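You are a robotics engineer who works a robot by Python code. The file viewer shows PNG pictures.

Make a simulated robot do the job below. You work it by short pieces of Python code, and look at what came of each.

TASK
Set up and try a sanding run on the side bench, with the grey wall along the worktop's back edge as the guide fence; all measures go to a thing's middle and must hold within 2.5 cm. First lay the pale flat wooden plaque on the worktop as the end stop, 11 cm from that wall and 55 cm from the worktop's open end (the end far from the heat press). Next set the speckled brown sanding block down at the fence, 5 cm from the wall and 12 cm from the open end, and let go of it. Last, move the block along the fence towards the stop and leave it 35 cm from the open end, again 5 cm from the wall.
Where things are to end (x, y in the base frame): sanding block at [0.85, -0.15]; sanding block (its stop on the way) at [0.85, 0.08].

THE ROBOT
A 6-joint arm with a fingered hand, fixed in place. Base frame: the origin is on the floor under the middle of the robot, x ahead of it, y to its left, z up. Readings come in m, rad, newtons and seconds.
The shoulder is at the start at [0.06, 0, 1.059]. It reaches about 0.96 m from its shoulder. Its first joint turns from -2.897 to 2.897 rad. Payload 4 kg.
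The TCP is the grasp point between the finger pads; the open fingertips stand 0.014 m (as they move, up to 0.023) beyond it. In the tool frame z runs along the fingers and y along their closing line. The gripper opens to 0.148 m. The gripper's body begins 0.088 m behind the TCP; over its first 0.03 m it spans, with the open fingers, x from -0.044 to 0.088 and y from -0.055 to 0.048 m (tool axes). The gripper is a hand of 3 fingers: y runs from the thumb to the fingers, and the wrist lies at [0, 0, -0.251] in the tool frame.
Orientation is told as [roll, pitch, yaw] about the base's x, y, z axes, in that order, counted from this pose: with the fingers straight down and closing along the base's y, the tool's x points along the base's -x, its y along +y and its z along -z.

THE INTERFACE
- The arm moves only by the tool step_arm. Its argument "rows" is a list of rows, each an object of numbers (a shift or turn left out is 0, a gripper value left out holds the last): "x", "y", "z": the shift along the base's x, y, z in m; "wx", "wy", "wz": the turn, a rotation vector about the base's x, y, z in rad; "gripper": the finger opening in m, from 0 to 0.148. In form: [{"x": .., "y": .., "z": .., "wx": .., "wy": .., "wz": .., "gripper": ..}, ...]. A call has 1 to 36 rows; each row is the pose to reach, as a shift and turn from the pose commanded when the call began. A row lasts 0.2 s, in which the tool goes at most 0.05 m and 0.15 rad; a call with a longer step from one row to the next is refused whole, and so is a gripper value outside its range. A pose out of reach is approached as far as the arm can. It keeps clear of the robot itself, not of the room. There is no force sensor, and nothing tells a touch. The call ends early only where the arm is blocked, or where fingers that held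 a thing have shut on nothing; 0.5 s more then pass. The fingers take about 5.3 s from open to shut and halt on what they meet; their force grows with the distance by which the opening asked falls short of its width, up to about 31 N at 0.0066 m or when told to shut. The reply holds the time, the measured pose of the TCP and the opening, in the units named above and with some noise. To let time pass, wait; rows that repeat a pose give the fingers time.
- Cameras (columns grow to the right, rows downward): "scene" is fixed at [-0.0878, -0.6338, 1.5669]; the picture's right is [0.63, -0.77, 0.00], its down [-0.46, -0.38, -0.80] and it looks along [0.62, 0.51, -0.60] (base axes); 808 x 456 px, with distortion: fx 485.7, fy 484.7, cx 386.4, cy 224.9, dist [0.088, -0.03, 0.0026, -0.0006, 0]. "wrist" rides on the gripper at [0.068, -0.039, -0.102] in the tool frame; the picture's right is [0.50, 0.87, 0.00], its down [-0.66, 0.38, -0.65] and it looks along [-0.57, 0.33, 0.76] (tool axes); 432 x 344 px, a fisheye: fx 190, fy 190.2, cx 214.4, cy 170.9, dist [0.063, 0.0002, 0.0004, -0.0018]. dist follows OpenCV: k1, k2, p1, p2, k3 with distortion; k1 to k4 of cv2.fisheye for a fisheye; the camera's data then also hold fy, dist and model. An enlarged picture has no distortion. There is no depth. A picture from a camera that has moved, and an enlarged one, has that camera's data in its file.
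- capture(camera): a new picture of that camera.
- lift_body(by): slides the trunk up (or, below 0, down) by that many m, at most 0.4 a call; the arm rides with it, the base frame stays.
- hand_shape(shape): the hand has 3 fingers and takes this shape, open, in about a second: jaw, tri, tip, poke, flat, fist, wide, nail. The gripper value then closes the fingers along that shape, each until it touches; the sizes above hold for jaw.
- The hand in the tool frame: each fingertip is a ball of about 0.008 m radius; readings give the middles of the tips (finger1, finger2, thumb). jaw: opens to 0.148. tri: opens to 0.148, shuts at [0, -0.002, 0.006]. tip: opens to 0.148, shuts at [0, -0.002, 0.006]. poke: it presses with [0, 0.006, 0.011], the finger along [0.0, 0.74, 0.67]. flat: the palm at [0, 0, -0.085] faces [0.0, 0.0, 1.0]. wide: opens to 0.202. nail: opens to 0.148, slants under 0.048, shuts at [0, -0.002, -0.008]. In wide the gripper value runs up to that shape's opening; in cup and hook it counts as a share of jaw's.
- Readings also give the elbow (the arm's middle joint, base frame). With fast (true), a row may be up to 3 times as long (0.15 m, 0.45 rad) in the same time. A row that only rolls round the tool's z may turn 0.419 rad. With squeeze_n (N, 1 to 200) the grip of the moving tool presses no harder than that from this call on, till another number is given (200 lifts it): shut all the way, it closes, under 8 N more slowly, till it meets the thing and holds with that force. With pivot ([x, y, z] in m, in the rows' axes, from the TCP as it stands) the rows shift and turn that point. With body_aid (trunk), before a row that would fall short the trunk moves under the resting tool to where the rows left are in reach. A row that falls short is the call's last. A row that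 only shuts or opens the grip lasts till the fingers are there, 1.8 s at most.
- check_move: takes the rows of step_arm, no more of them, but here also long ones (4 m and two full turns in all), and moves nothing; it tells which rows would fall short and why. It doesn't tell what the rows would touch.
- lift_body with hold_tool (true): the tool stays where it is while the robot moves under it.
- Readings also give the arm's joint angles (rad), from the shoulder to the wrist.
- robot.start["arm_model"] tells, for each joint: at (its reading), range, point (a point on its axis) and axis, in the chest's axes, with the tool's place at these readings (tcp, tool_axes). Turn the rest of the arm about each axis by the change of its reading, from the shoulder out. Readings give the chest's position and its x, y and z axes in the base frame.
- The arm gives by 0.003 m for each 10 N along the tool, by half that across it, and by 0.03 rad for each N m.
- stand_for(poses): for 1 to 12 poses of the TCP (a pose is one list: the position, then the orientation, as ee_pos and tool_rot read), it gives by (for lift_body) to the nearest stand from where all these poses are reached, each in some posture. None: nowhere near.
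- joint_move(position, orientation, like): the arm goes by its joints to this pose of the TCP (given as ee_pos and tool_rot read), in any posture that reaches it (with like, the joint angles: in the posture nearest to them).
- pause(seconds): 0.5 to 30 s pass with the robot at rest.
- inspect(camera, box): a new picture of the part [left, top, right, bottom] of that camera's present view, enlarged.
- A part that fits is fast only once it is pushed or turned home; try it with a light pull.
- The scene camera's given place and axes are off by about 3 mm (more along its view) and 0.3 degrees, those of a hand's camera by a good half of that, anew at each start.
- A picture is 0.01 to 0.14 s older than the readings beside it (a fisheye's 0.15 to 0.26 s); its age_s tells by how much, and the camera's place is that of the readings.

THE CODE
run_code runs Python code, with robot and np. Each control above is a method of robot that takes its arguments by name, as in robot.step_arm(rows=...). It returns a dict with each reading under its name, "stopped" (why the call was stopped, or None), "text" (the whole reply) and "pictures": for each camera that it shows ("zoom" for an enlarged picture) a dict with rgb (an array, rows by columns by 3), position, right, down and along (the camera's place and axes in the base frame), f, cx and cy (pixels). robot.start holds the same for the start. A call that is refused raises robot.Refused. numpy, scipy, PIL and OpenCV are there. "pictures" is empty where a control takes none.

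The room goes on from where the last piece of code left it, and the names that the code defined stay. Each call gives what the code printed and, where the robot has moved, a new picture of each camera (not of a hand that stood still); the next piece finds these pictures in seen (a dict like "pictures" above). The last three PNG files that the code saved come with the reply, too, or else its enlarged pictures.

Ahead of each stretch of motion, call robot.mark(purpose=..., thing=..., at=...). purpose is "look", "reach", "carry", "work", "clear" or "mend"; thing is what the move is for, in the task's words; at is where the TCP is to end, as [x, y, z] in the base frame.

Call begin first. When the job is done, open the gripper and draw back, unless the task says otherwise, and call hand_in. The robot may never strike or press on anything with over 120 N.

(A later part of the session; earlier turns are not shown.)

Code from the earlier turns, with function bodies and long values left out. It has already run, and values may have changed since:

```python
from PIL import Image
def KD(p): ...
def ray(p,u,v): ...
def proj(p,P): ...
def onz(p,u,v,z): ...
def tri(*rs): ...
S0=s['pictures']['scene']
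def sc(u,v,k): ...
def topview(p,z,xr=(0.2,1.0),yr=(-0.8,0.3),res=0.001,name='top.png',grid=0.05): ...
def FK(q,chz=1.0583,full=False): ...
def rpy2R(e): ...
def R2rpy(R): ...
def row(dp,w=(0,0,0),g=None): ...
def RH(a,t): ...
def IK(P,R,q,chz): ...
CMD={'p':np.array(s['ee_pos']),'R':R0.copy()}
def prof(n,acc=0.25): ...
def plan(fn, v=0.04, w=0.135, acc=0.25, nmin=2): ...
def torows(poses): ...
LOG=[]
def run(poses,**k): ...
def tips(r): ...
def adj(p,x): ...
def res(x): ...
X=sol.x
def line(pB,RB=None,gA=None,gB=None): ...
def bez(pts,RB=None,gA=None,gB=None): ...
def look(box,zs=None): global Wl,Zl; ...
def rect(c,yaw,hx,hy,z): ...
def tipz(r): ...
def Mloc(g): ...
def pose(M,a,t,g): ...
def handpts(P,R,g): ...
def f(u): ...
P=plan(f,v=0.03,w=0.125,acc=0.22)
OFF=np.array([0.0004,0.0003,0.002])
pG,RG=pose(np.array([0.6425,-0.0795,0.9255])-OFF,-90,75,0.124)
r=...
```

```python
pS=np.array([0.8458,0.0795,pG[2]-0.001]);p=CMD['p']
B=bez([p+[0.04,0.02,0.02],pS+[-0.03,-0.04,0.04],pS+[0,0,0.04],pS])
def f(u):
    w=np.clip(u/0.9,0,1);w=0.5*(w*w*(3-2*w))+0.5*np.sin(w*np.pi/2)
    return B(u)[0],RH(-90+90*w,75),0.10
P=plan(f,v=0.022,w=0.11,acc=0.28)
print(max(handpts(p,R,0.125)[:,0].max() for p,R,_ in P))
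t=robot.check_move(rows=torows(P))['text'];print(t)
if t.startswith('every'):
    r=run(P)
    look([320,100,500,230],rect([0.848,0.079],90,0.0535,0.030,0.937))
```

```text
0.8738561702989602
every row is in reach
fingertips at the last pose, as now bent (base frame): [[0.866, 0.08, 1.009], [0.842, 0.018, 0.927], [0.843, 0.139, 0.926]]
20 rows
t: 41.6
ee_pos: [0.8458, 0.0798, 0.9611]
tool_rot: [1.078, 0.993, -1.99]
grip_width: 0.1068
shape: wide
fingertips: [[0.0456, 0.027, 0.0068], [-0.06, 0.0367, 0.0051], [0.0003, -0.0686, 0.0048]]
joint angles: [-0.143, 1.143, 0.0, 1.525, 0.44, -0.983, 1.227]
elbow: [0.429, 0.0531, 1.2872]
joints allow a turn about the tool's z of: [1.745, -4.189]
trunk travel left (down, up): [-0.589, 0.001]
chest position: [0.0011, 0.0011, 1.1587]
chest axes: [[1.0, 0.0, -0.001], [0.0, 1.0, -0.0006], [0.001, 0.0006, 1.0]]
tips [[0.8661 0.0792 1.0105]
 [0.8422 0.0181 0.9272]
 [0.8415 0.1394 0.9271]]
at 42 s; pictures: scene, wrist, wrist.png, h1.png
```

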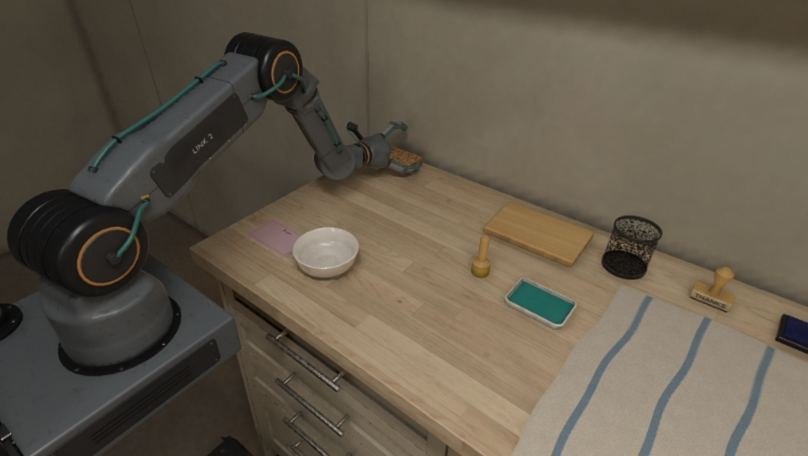

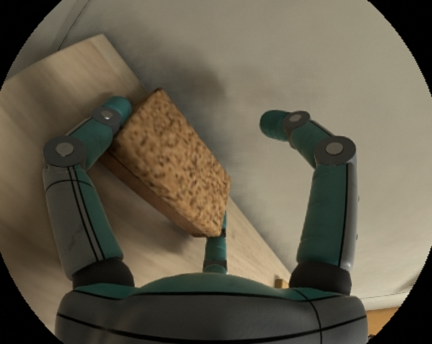

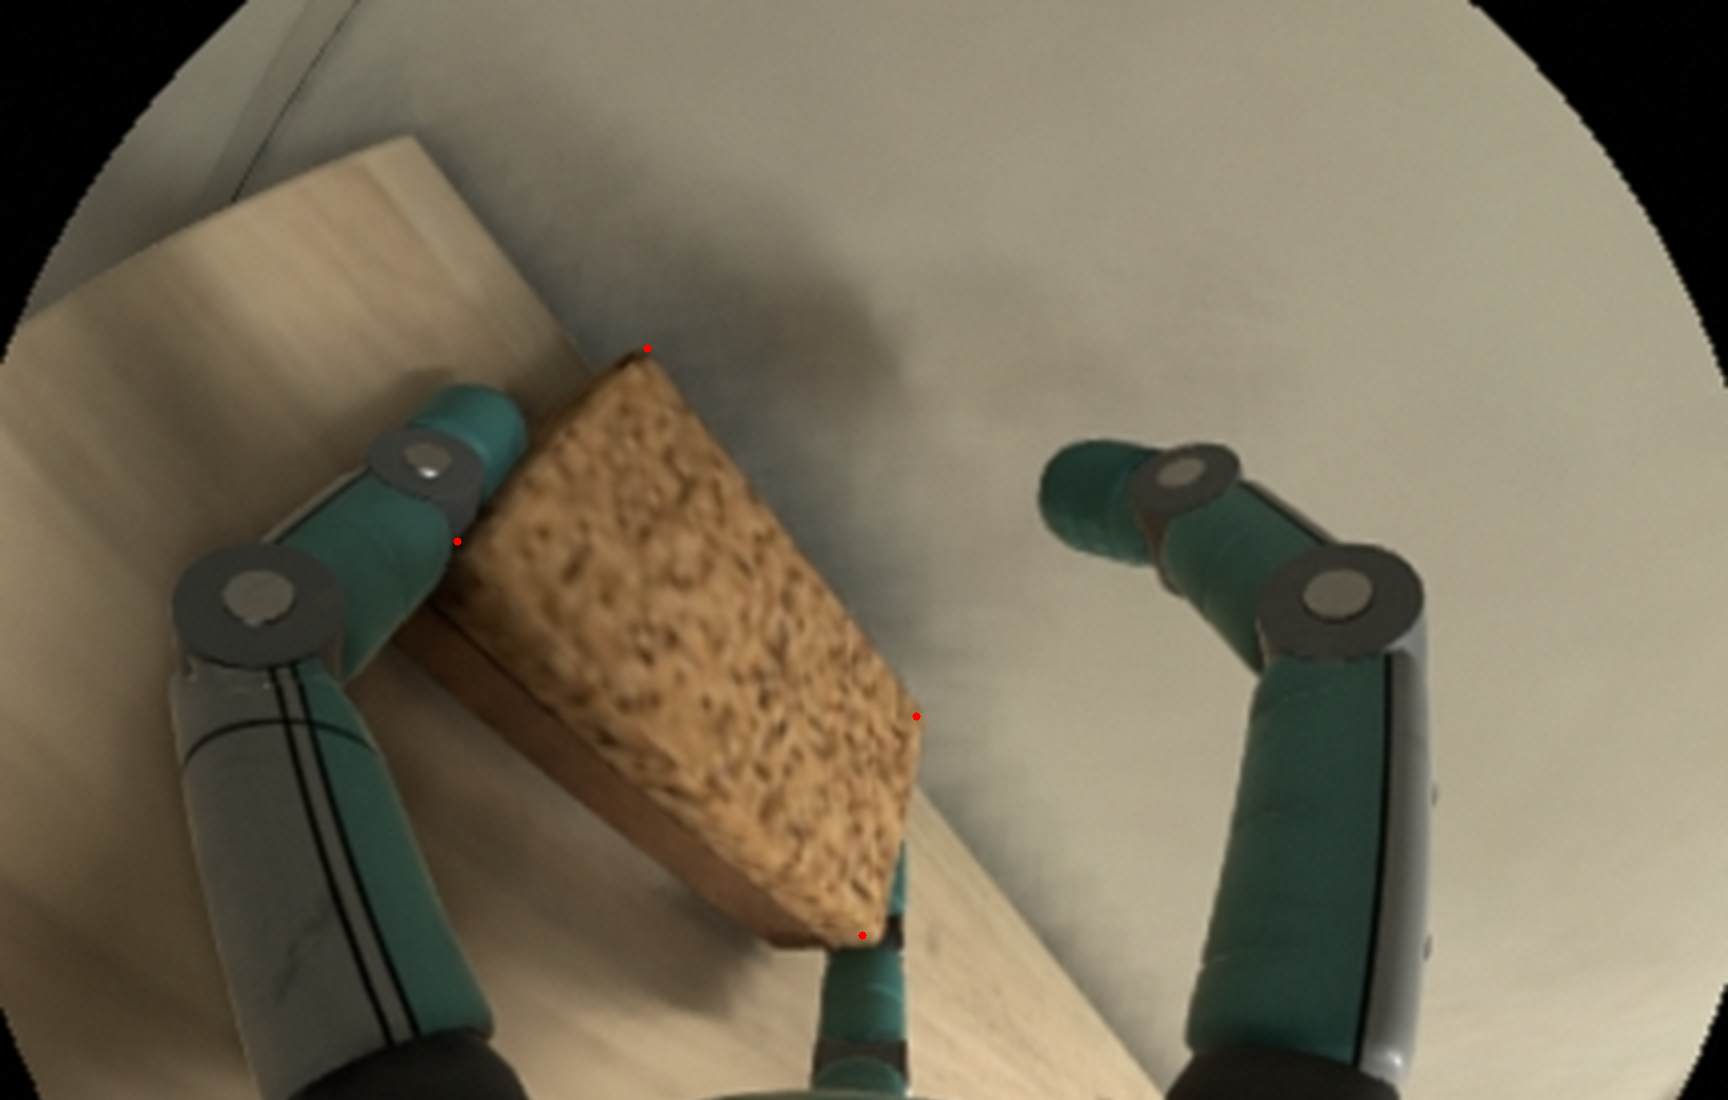

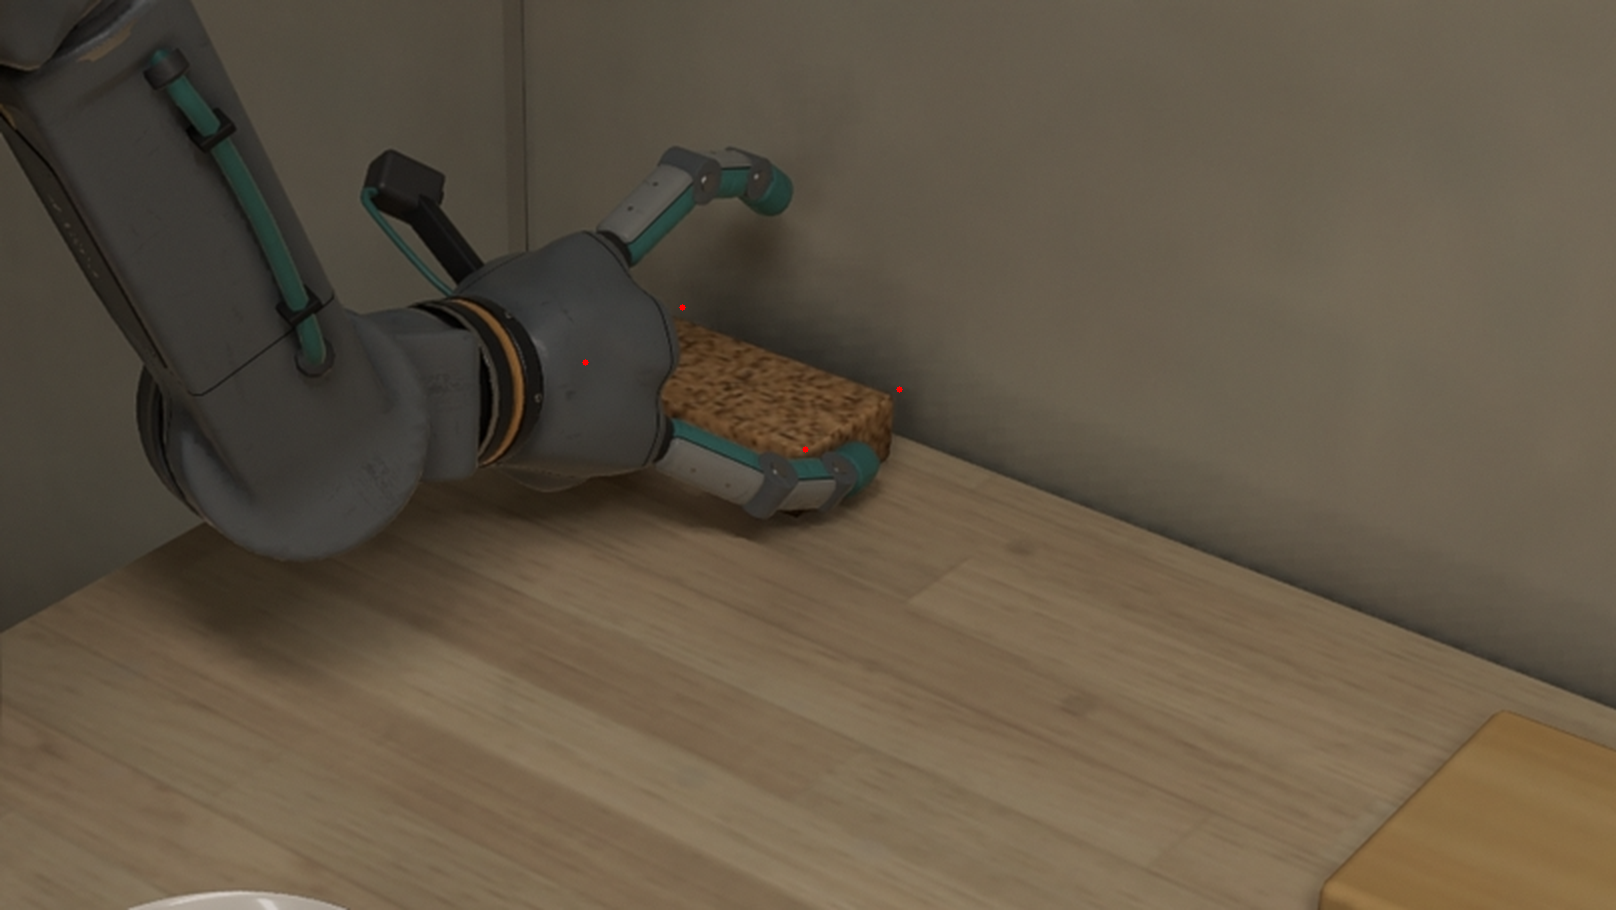

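```python
print('corner',onz(adj(Wl,X),*sc(412,133,4),0.9095))
RS=CMD['R'].copy()
robot.mark(purpose='clear',thing='sanding block',at=(pS+[0,0,0.004]).tolist())
r=run([(pS,RS,0.14),(pS+[0,0,0.002],RS,0.148),(pS+[0,0,0.004],RS,0.154)])
r=robot.pause(seconds=1.5);LOG.append(r);print(r['text'])
look([320,100,500,230],rect([0.848,0.079],90,0.0535,0.030,0.937))
```

```text
corner [0.8949 0.1993 0.9095]
3 rows
t: 43.9
ee_pos: [0.8462, 0.0797, 0.9639]
tool_rot: [1.078, 0.993, -1.99]
grip_width: 0.1493
shape: wide
fingertips: [[0.0727, 0.0413, 0.0054], [-0.0727, 0.042, 0.0054], [0.0001, -0.0847, 0.0057]]
joint angles: [-0.143, 1.134, 0.0, 1.529, 0.442, -0.976, 1.223]
elbow: [0.4283, 0.0507, 1.2921]
joints allow a turn about the tool's z of: [1.745, -4.189]
trunk travel left (down, up): [-0.589, 0.001]
chest position: [0.0011, 0.0011, 1.1587]
chest axes: [[1.0, 0.0, -0.0009], [0.0, 1.0, -0.0006], [0.0009, 0.0006, 1.0]]
t: 45.4
ee_pos: [0.8462, 0.08, 0.9647]
tool_rot: [1.078, 0.993, -1.99]
grip_width: 0.1493
shape: wide
fingertips: [[0.0727, 0.0413, 0.0054], [-0.0727, 0.042, 0.0054], [0.0001, -0.0847, 0.0057]]
joint angles: [-0.143, 1.133, 0.0, 1.529, 0.442, -0.976, 1.222]
elbow: [0.4287, 0.0528, 1.2927]
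trunk travel left (down, up): [-0.589, 0.001]
chest position: [0.0011, 0.0011, 1.1587]
chest axes: [[1.0, 0.0, -0.0009], [0.0, 1.0, -0.0006], [0.0009, 0.0006, 1.0]]
tips [[0.873  0.0805 1.0441]
 [0.8408 0.0073 0.9226]
 [0.8406 0.1535 0.9226]]
at 45 s; pictures: scene, wrist, wrist.png, h1.png
```

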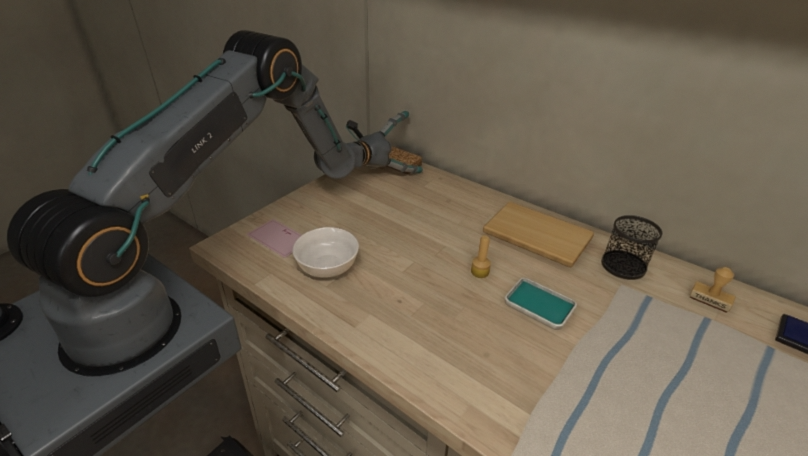

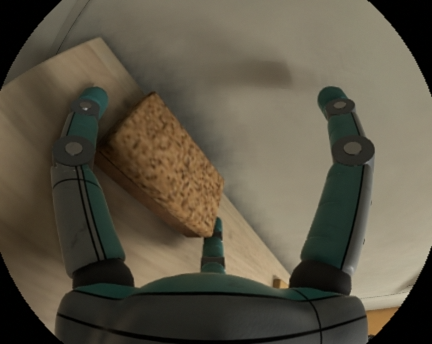

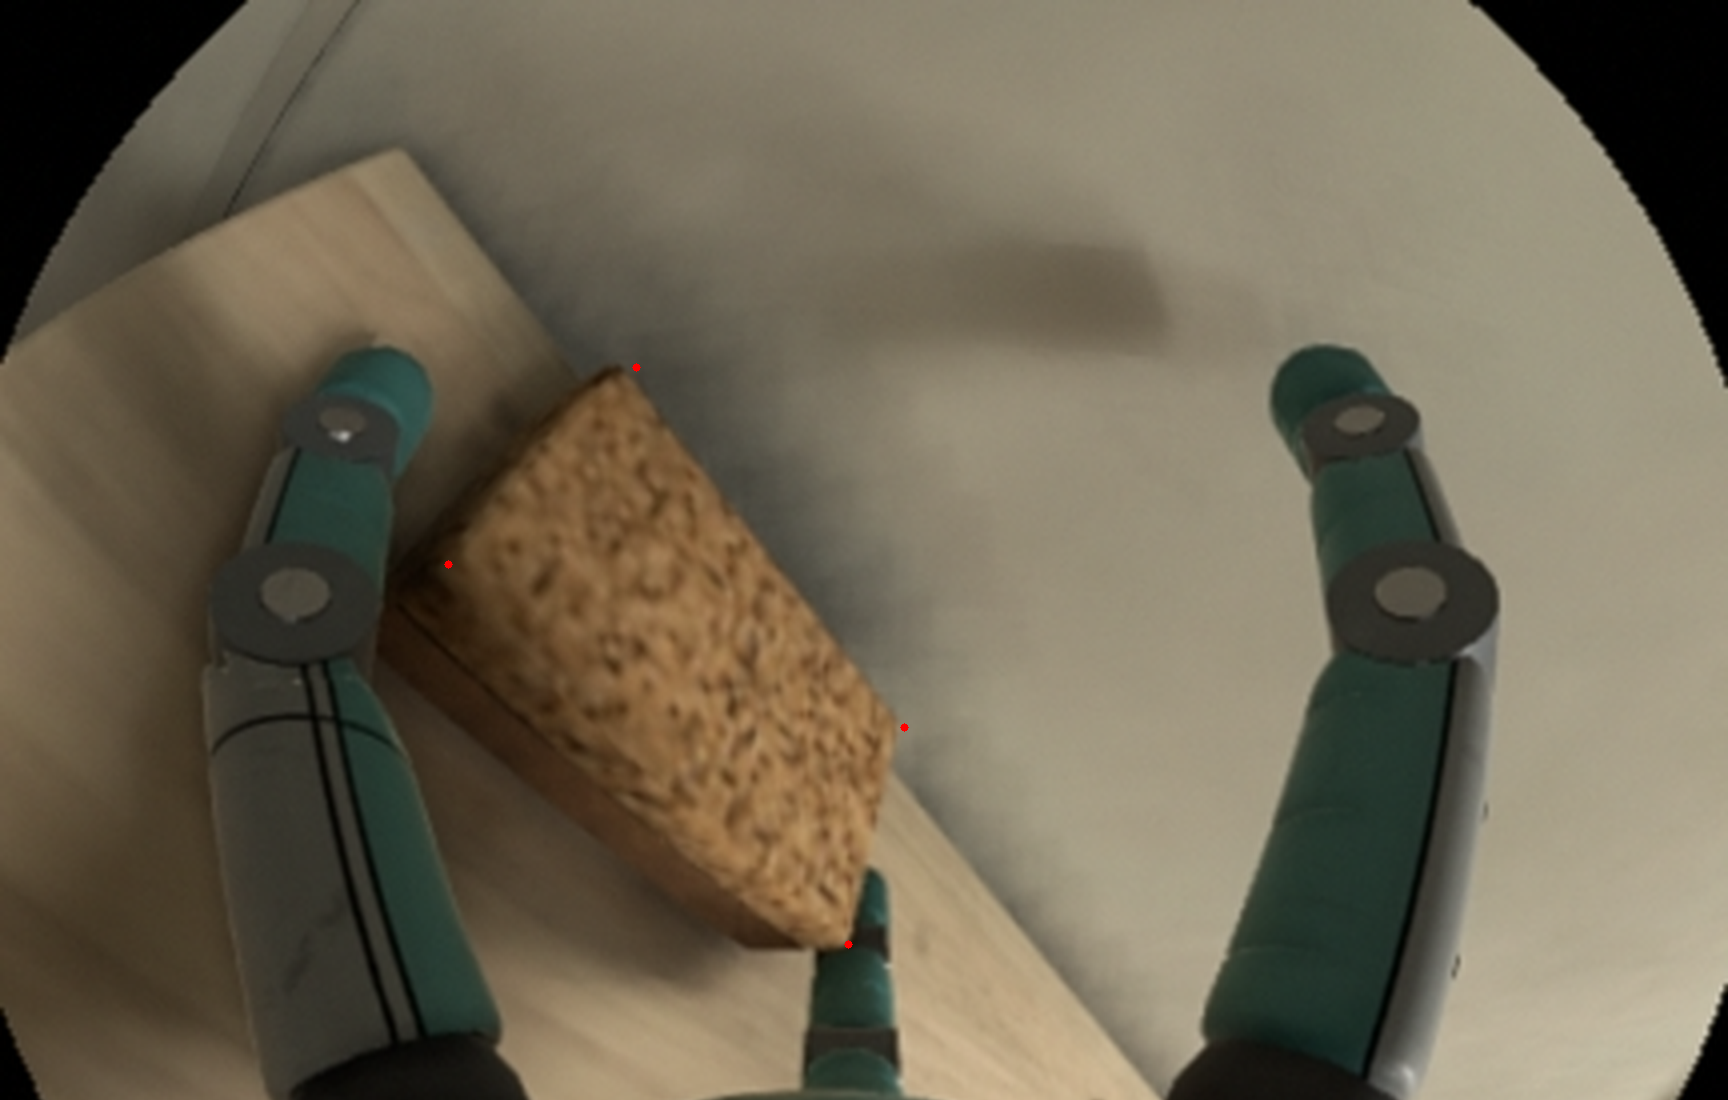

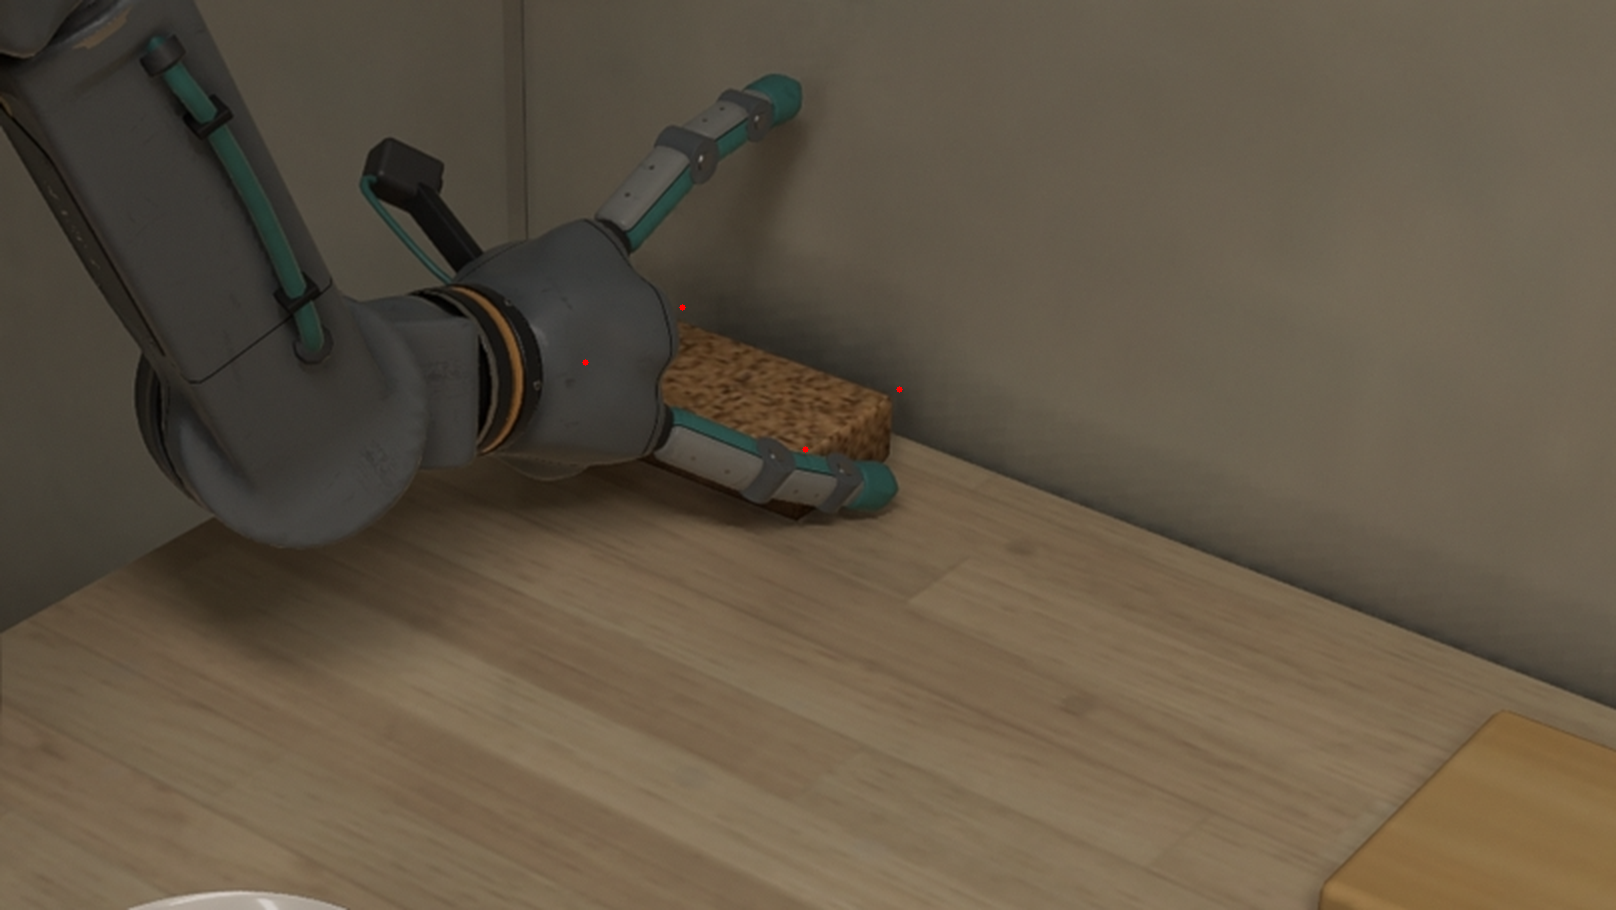

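```python
pR=pS+[0.001,0,0.001];pE=pS+[0.003,-0.23,-0.0012]
robot.mark(purpose='reach',thing='sanding block',at=pR.tolist())
r=run([(pR,RS,0.14),(pR,RS,0.11)],squeeze_n=12)
T=tips(r);print(T)
if r['stopped'] is None and 0.116<np.linalg.norm(T[1]-T[2])<0.128:
    robot.mark(purpose='work',thing='sanding block',at=pE.tolist())
    L=line(pE)
    def f(u):
        p,R,g=L(u);p[2]=pR[2]+(pE[2]-pR[2])*min(1,u/0.03);return p,R,None
    r=run(plan(f,v=0.018,acc=0.25))
look([400,130,600,275],rect([0.848,-0.15],90,0.0535,0.030,0.937))
```

```text
2 rows
t: 47.0
ee_pos: [0.8481, 0.0804, 0.9609]
tool_rot: [1.078, 0.993, -1.99]
grip_width: 0.1056
shape: wide
fingertips: [[0.0401, 0.0227, 0.0079], [-0.0579, 0.0373, 0.0059], [0.0002, -0.0702, 0.0069]]
joint angles: [-0.143, 1.143, 0.0, 1.517, 0.44, -0.974, 1.222]
elbow: [0.4315, 0.0528, 1.2874]
joints allow a turn about the tool's z of: [1.745, -4.189]
trunk travel left (down, up): [-0.589, 0.001]
chest position: [0.0011, 0.0011, 1.1587]
chest axes: [[1.0, 0.0, -0.001], [0.0, 1.0, -0.0006], [0.001, 0.0006, 1.0]]
[[0.8676 0.0808 1.0034]
 [0.8458 0.0192 0.9288]
 [0.8456 0.1414 0.9255]]
16 rows
t: 51.8
ee_pos: [0.8494, -0.1506, 0.9597]
tool_rot: [1.072, 0.992, -1.994]
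grip_width: 0.1078
shape: wide
fingertips: [[0.0398, 0.0227, 0.0072], [-0.0577, 0.0373, 0.0063], [0.0004, -0.0686, 0.0061]]
joint angles: [0.271, 1.175, 0.0, 1.433, -0.129, -0.934, 1.492]
elbow: [0.4236, -0.1019, 1.275]
joints allow a turn about the tool's z of: [1.396, -4.363]
trunk travel left (down, up): [-0.589, 0.001]
chest position: [0.0005, -0.0005, 1.1583]
chest axes: [[1.0, -0.0001, -0.0007], [0.0001, 1.0, 0.0], [0.0007, 0.0, 1.0]]
tips [[ 0.8683 -0.1504  1.002 ]
 [ 0.8475 -0.2117  0.9277]
 [ 0.8462 -0.0909  0.9255]]
at 52 s; pictures: scene, wrist, wrist.png, h1.png
```

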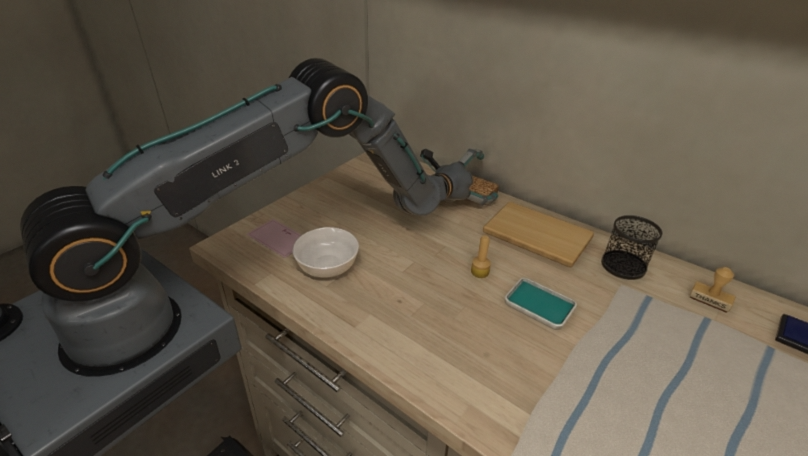

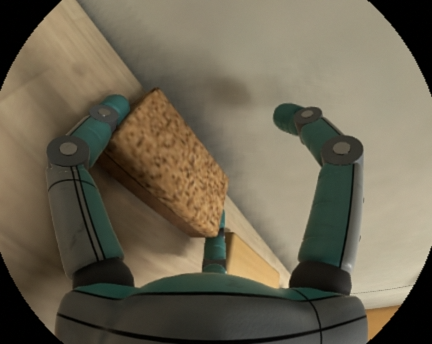

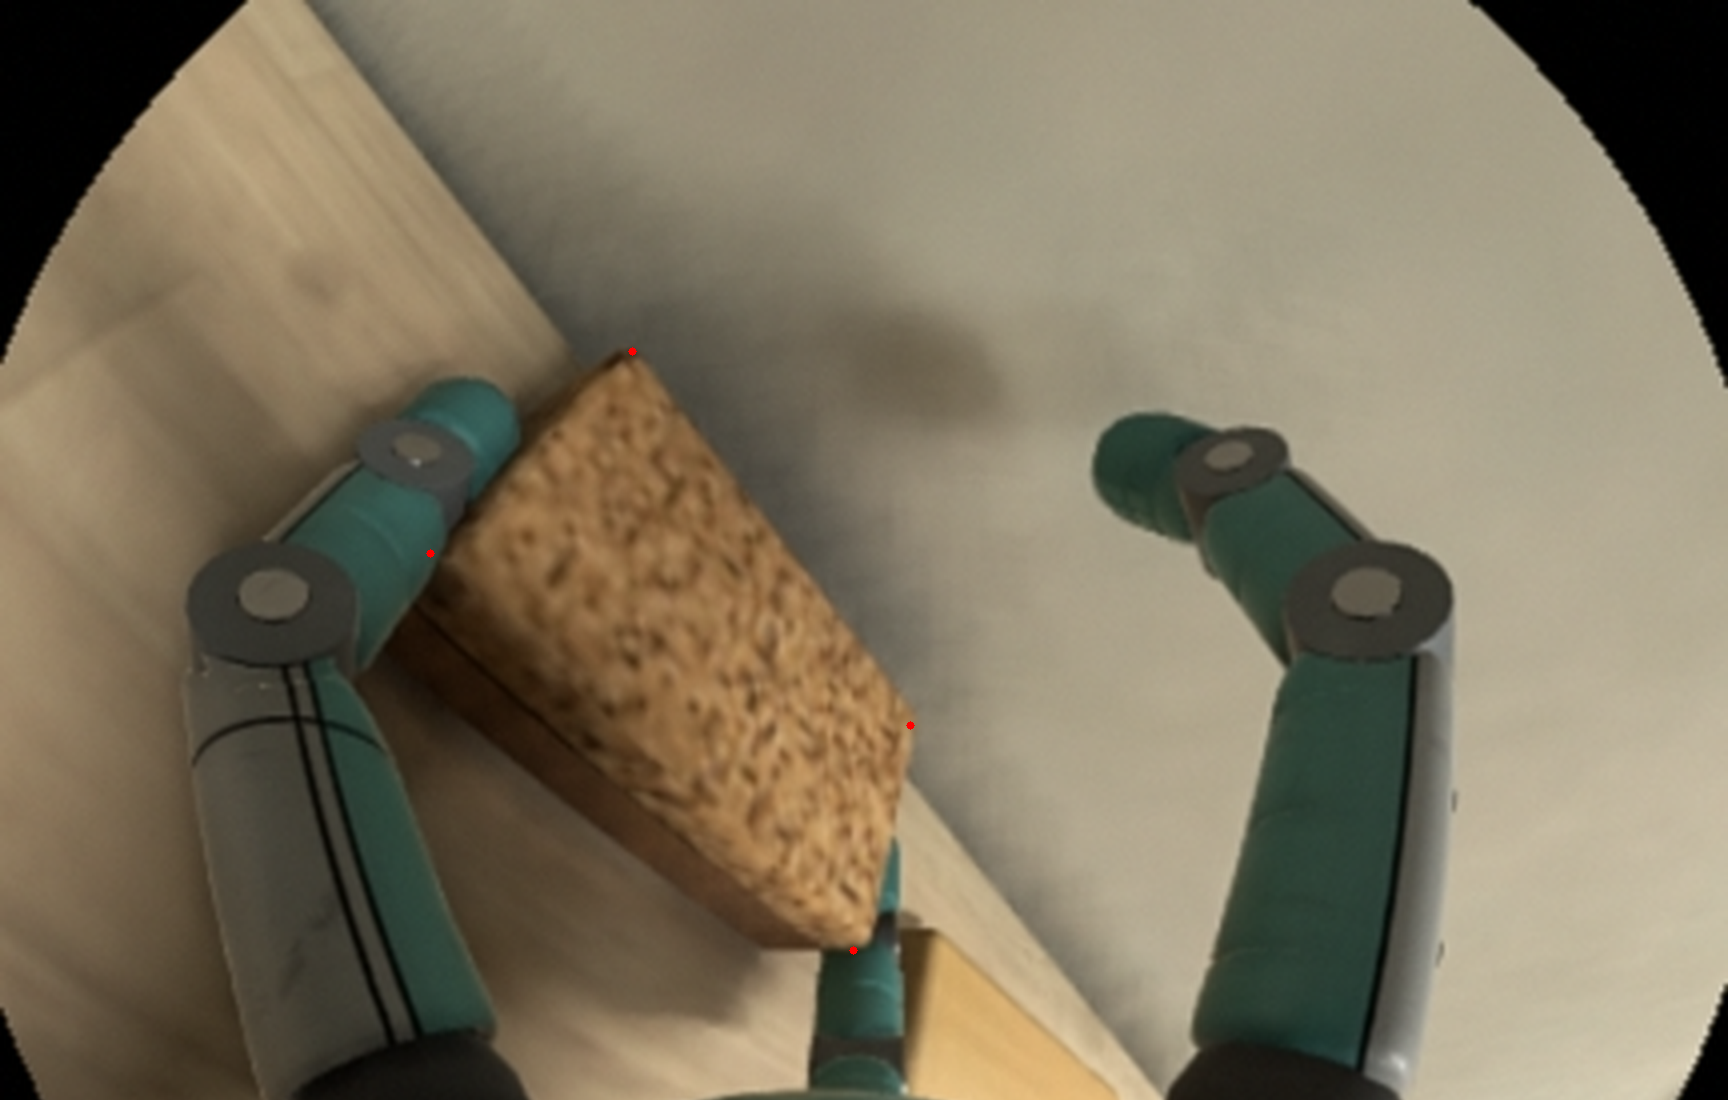

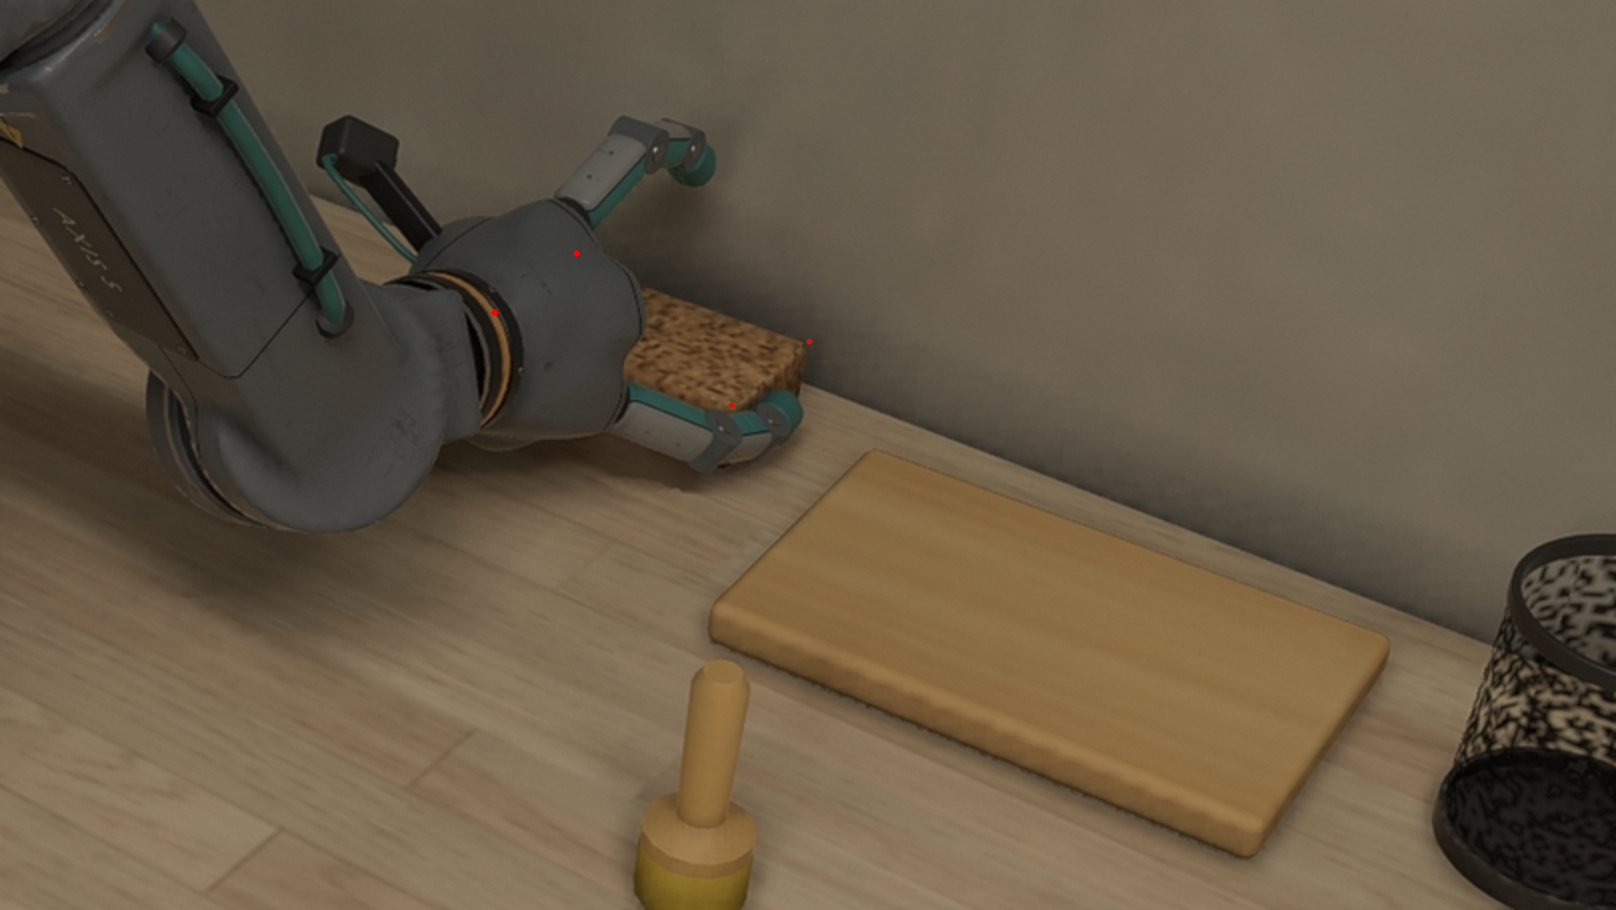

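```python
pF=pE+[-0.13,0.02,0.16]
robot.mark(purpose='clear',thing='sanding block',at=pF.tolist())
P=plan(bez([pE+[-0.015,0,0.035],pE+[-0.06,0,0.09],pF],None,0.15,0.15),v=0.03,acc=0.35)
P=[(pE,RS,0.148)]+P
t=robot.check_move(rows=torows(P))['text'];print(t)
if t.startswith('every'): r=run(P)
look([420,150,620,295],np.r_[rect([0.85,-0.15],90,0.0535,0.030,0.9362),rect([0.79,-0.35],0,0.0645,0.099,0.924)])
S=robot.capture(camera='scene')['pictures']['scene']
d=np.abs(S['rgb'].astype(int)-S0['rgb']).clip(0,85).astype(np.uint8)*3
Image.fromarray(d).save('diff.png')
```

```text
every row is in reach
fingertips at the last pose, as now bent (base frame): [[0.739, -0.13, 1.162], [0.717, -0.191, 1.087], [0.716, -0.071, 1.085]]
11 rows
t: 55.6
ee_pos: [0.7175, -0.1289, 1.1202]
tool_rot: [1.077, 0.994, -1.989]
grip_width: 0.1493
shape: wide
fingertips: [[0.0718, 0.0414, 0.0062], [-0.072, 0.0408, 0.0056], [0.0003, -0.0827, 0.0058]]
joint angles: [0.305, 0.642, 0.0, 2.049, -0.113, -1.035, 1.499]
elbow: [0.3118, -0.0812, 1.4521]
joints allow a turn about the tool's z of: [1.396, -4.363]
trunk travel left (down, up): [-0.589, 0.001]
chest position: [0.0003, -0.0004, 1.1583]
chest axes: [[1.0, 0.0, -0.0005], [0.0, 1.0, -0.0001], [0.0005, 0.0001, 1.0]]
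tips [[ 0.7449 -0.129   1.1987]
 [ 0.7124 -0.2001  1.078 ]
 [ 0.7121 -0.057   1.0792]]
at 56 s; pictures: scene, wrist, wrist.png, h1.png, diff.png
```

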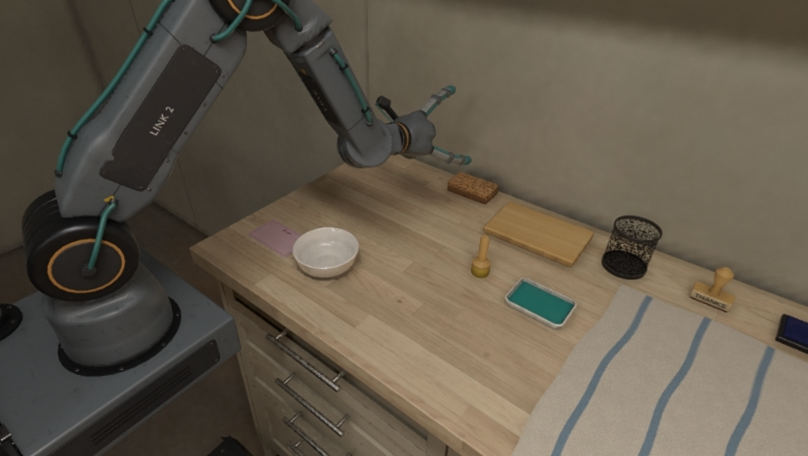

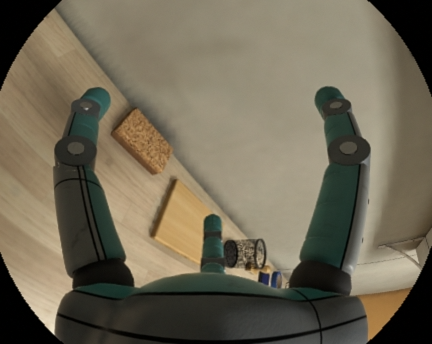

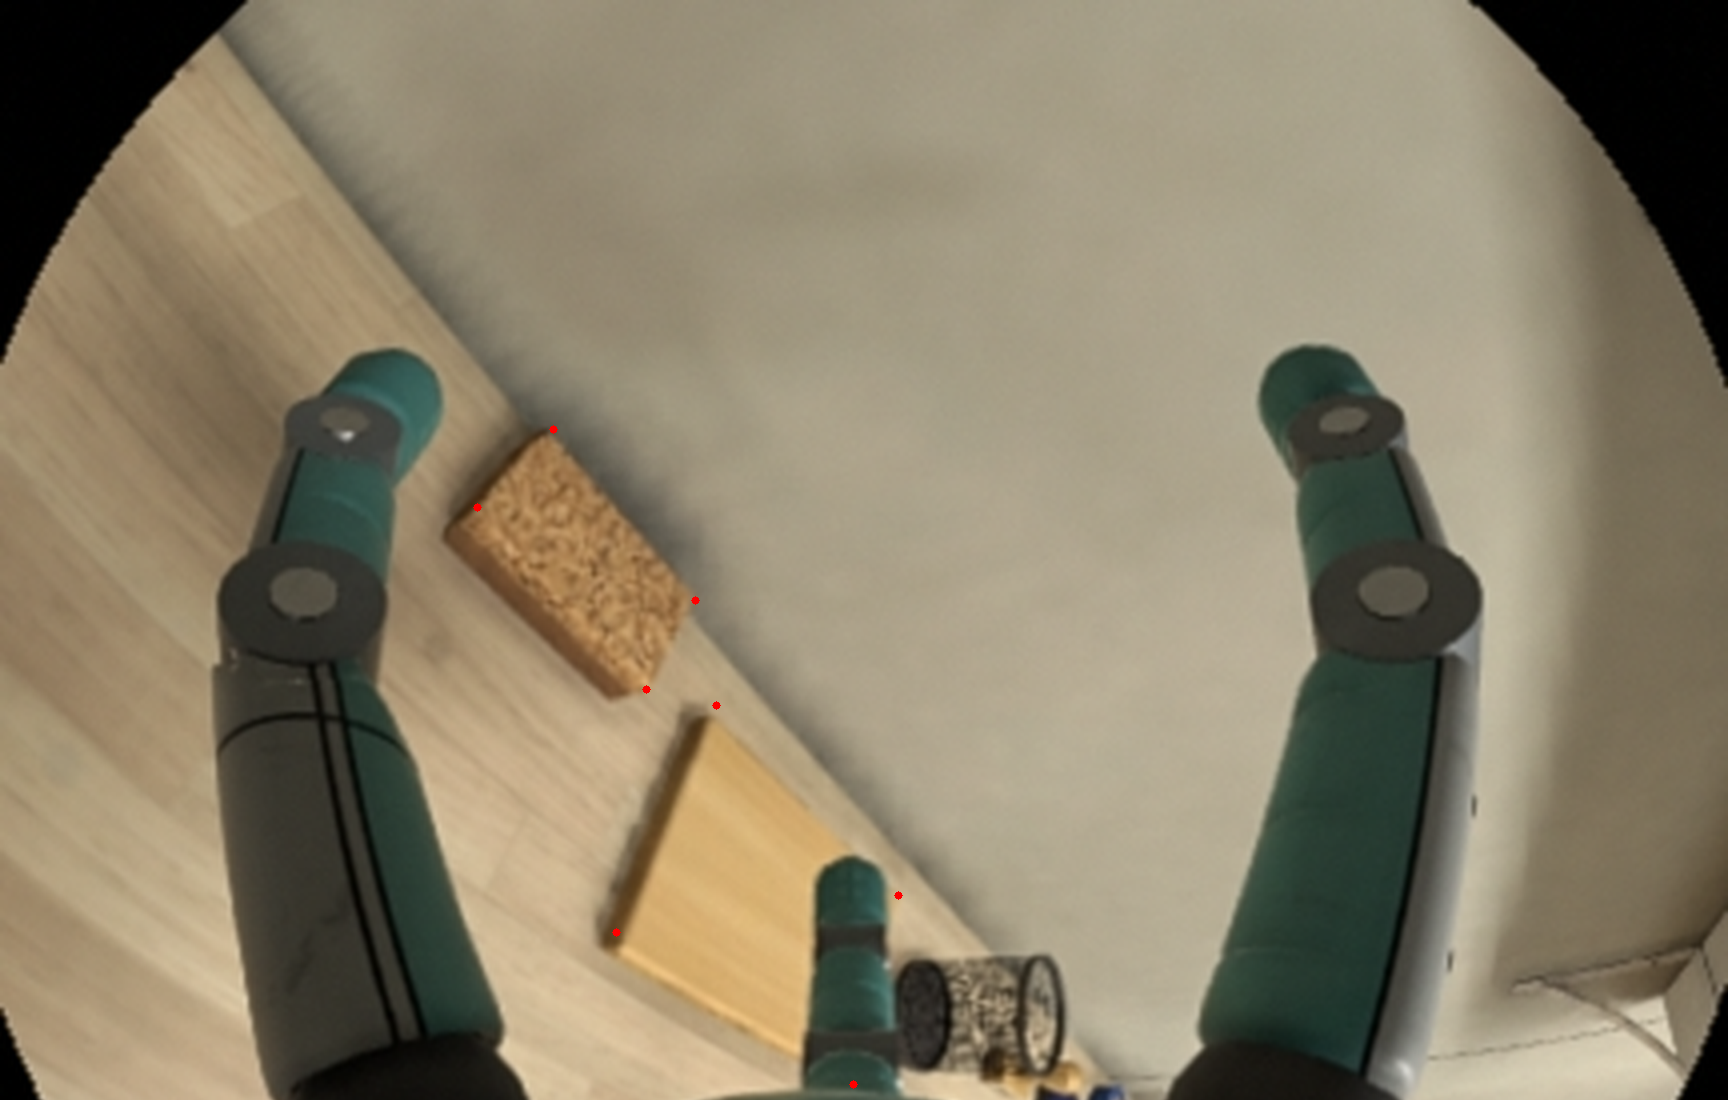

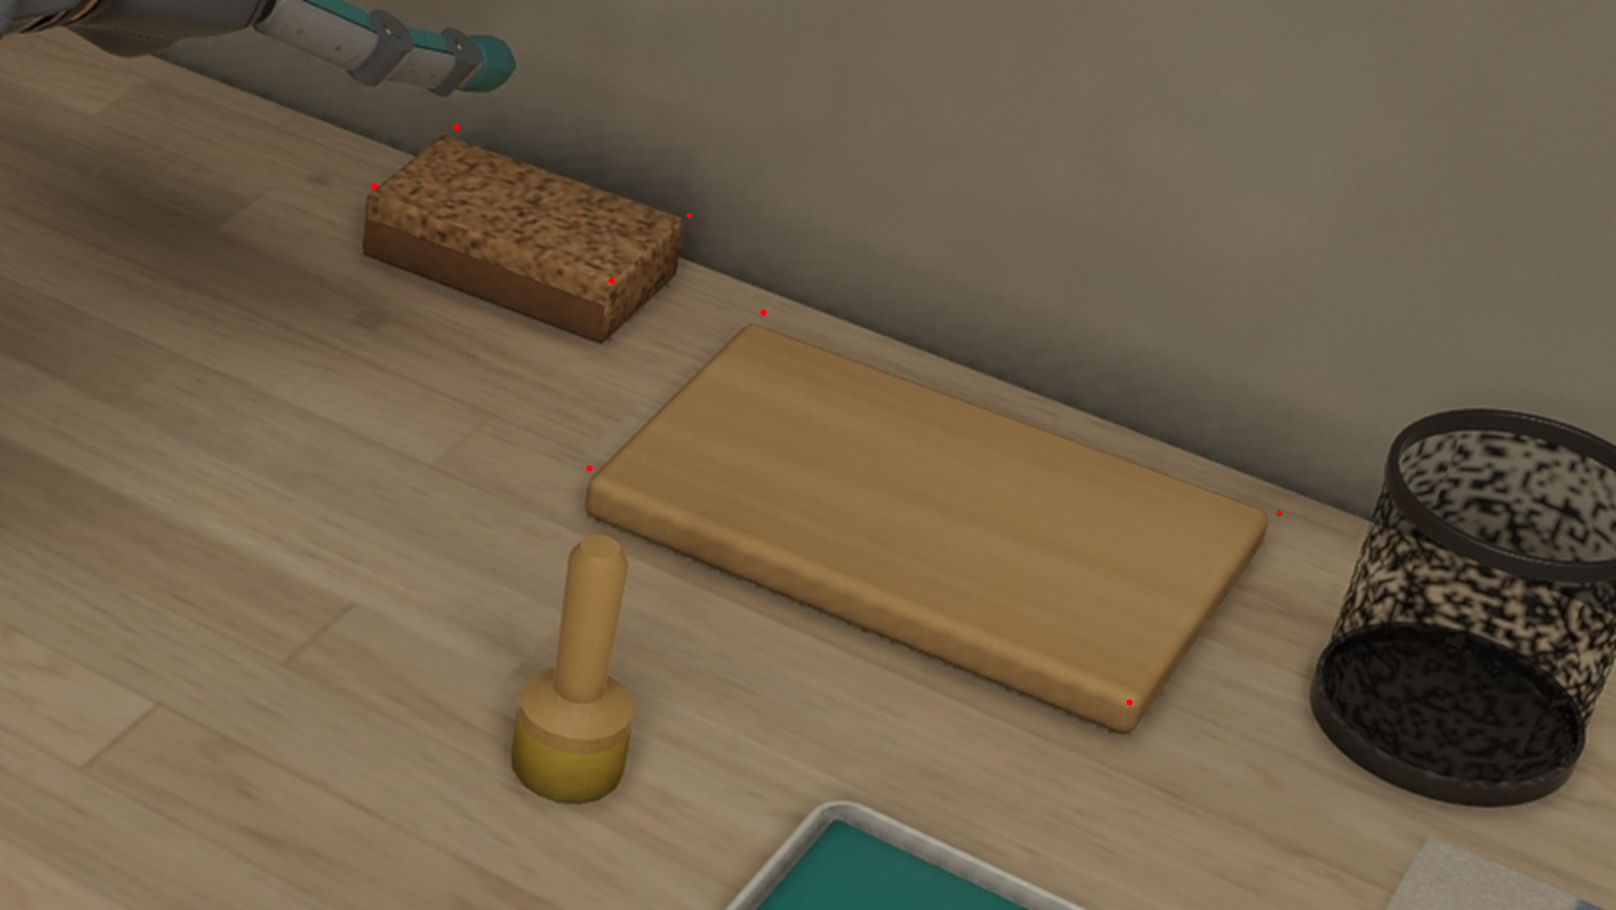

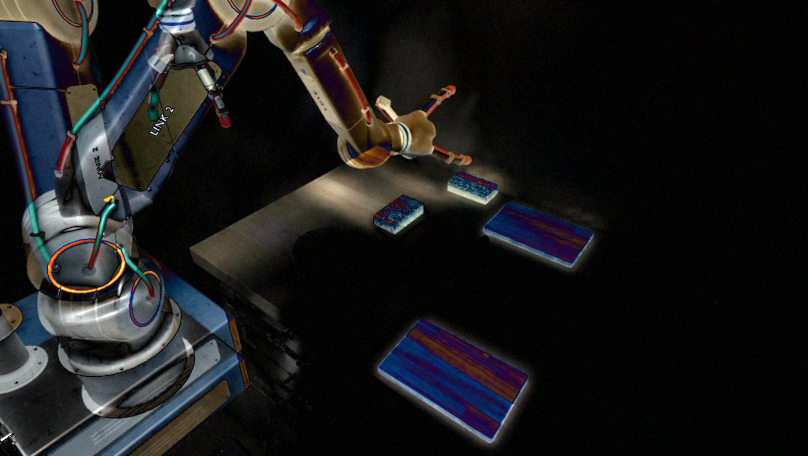

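Request:
hand_in()

```text
Handed in.
```

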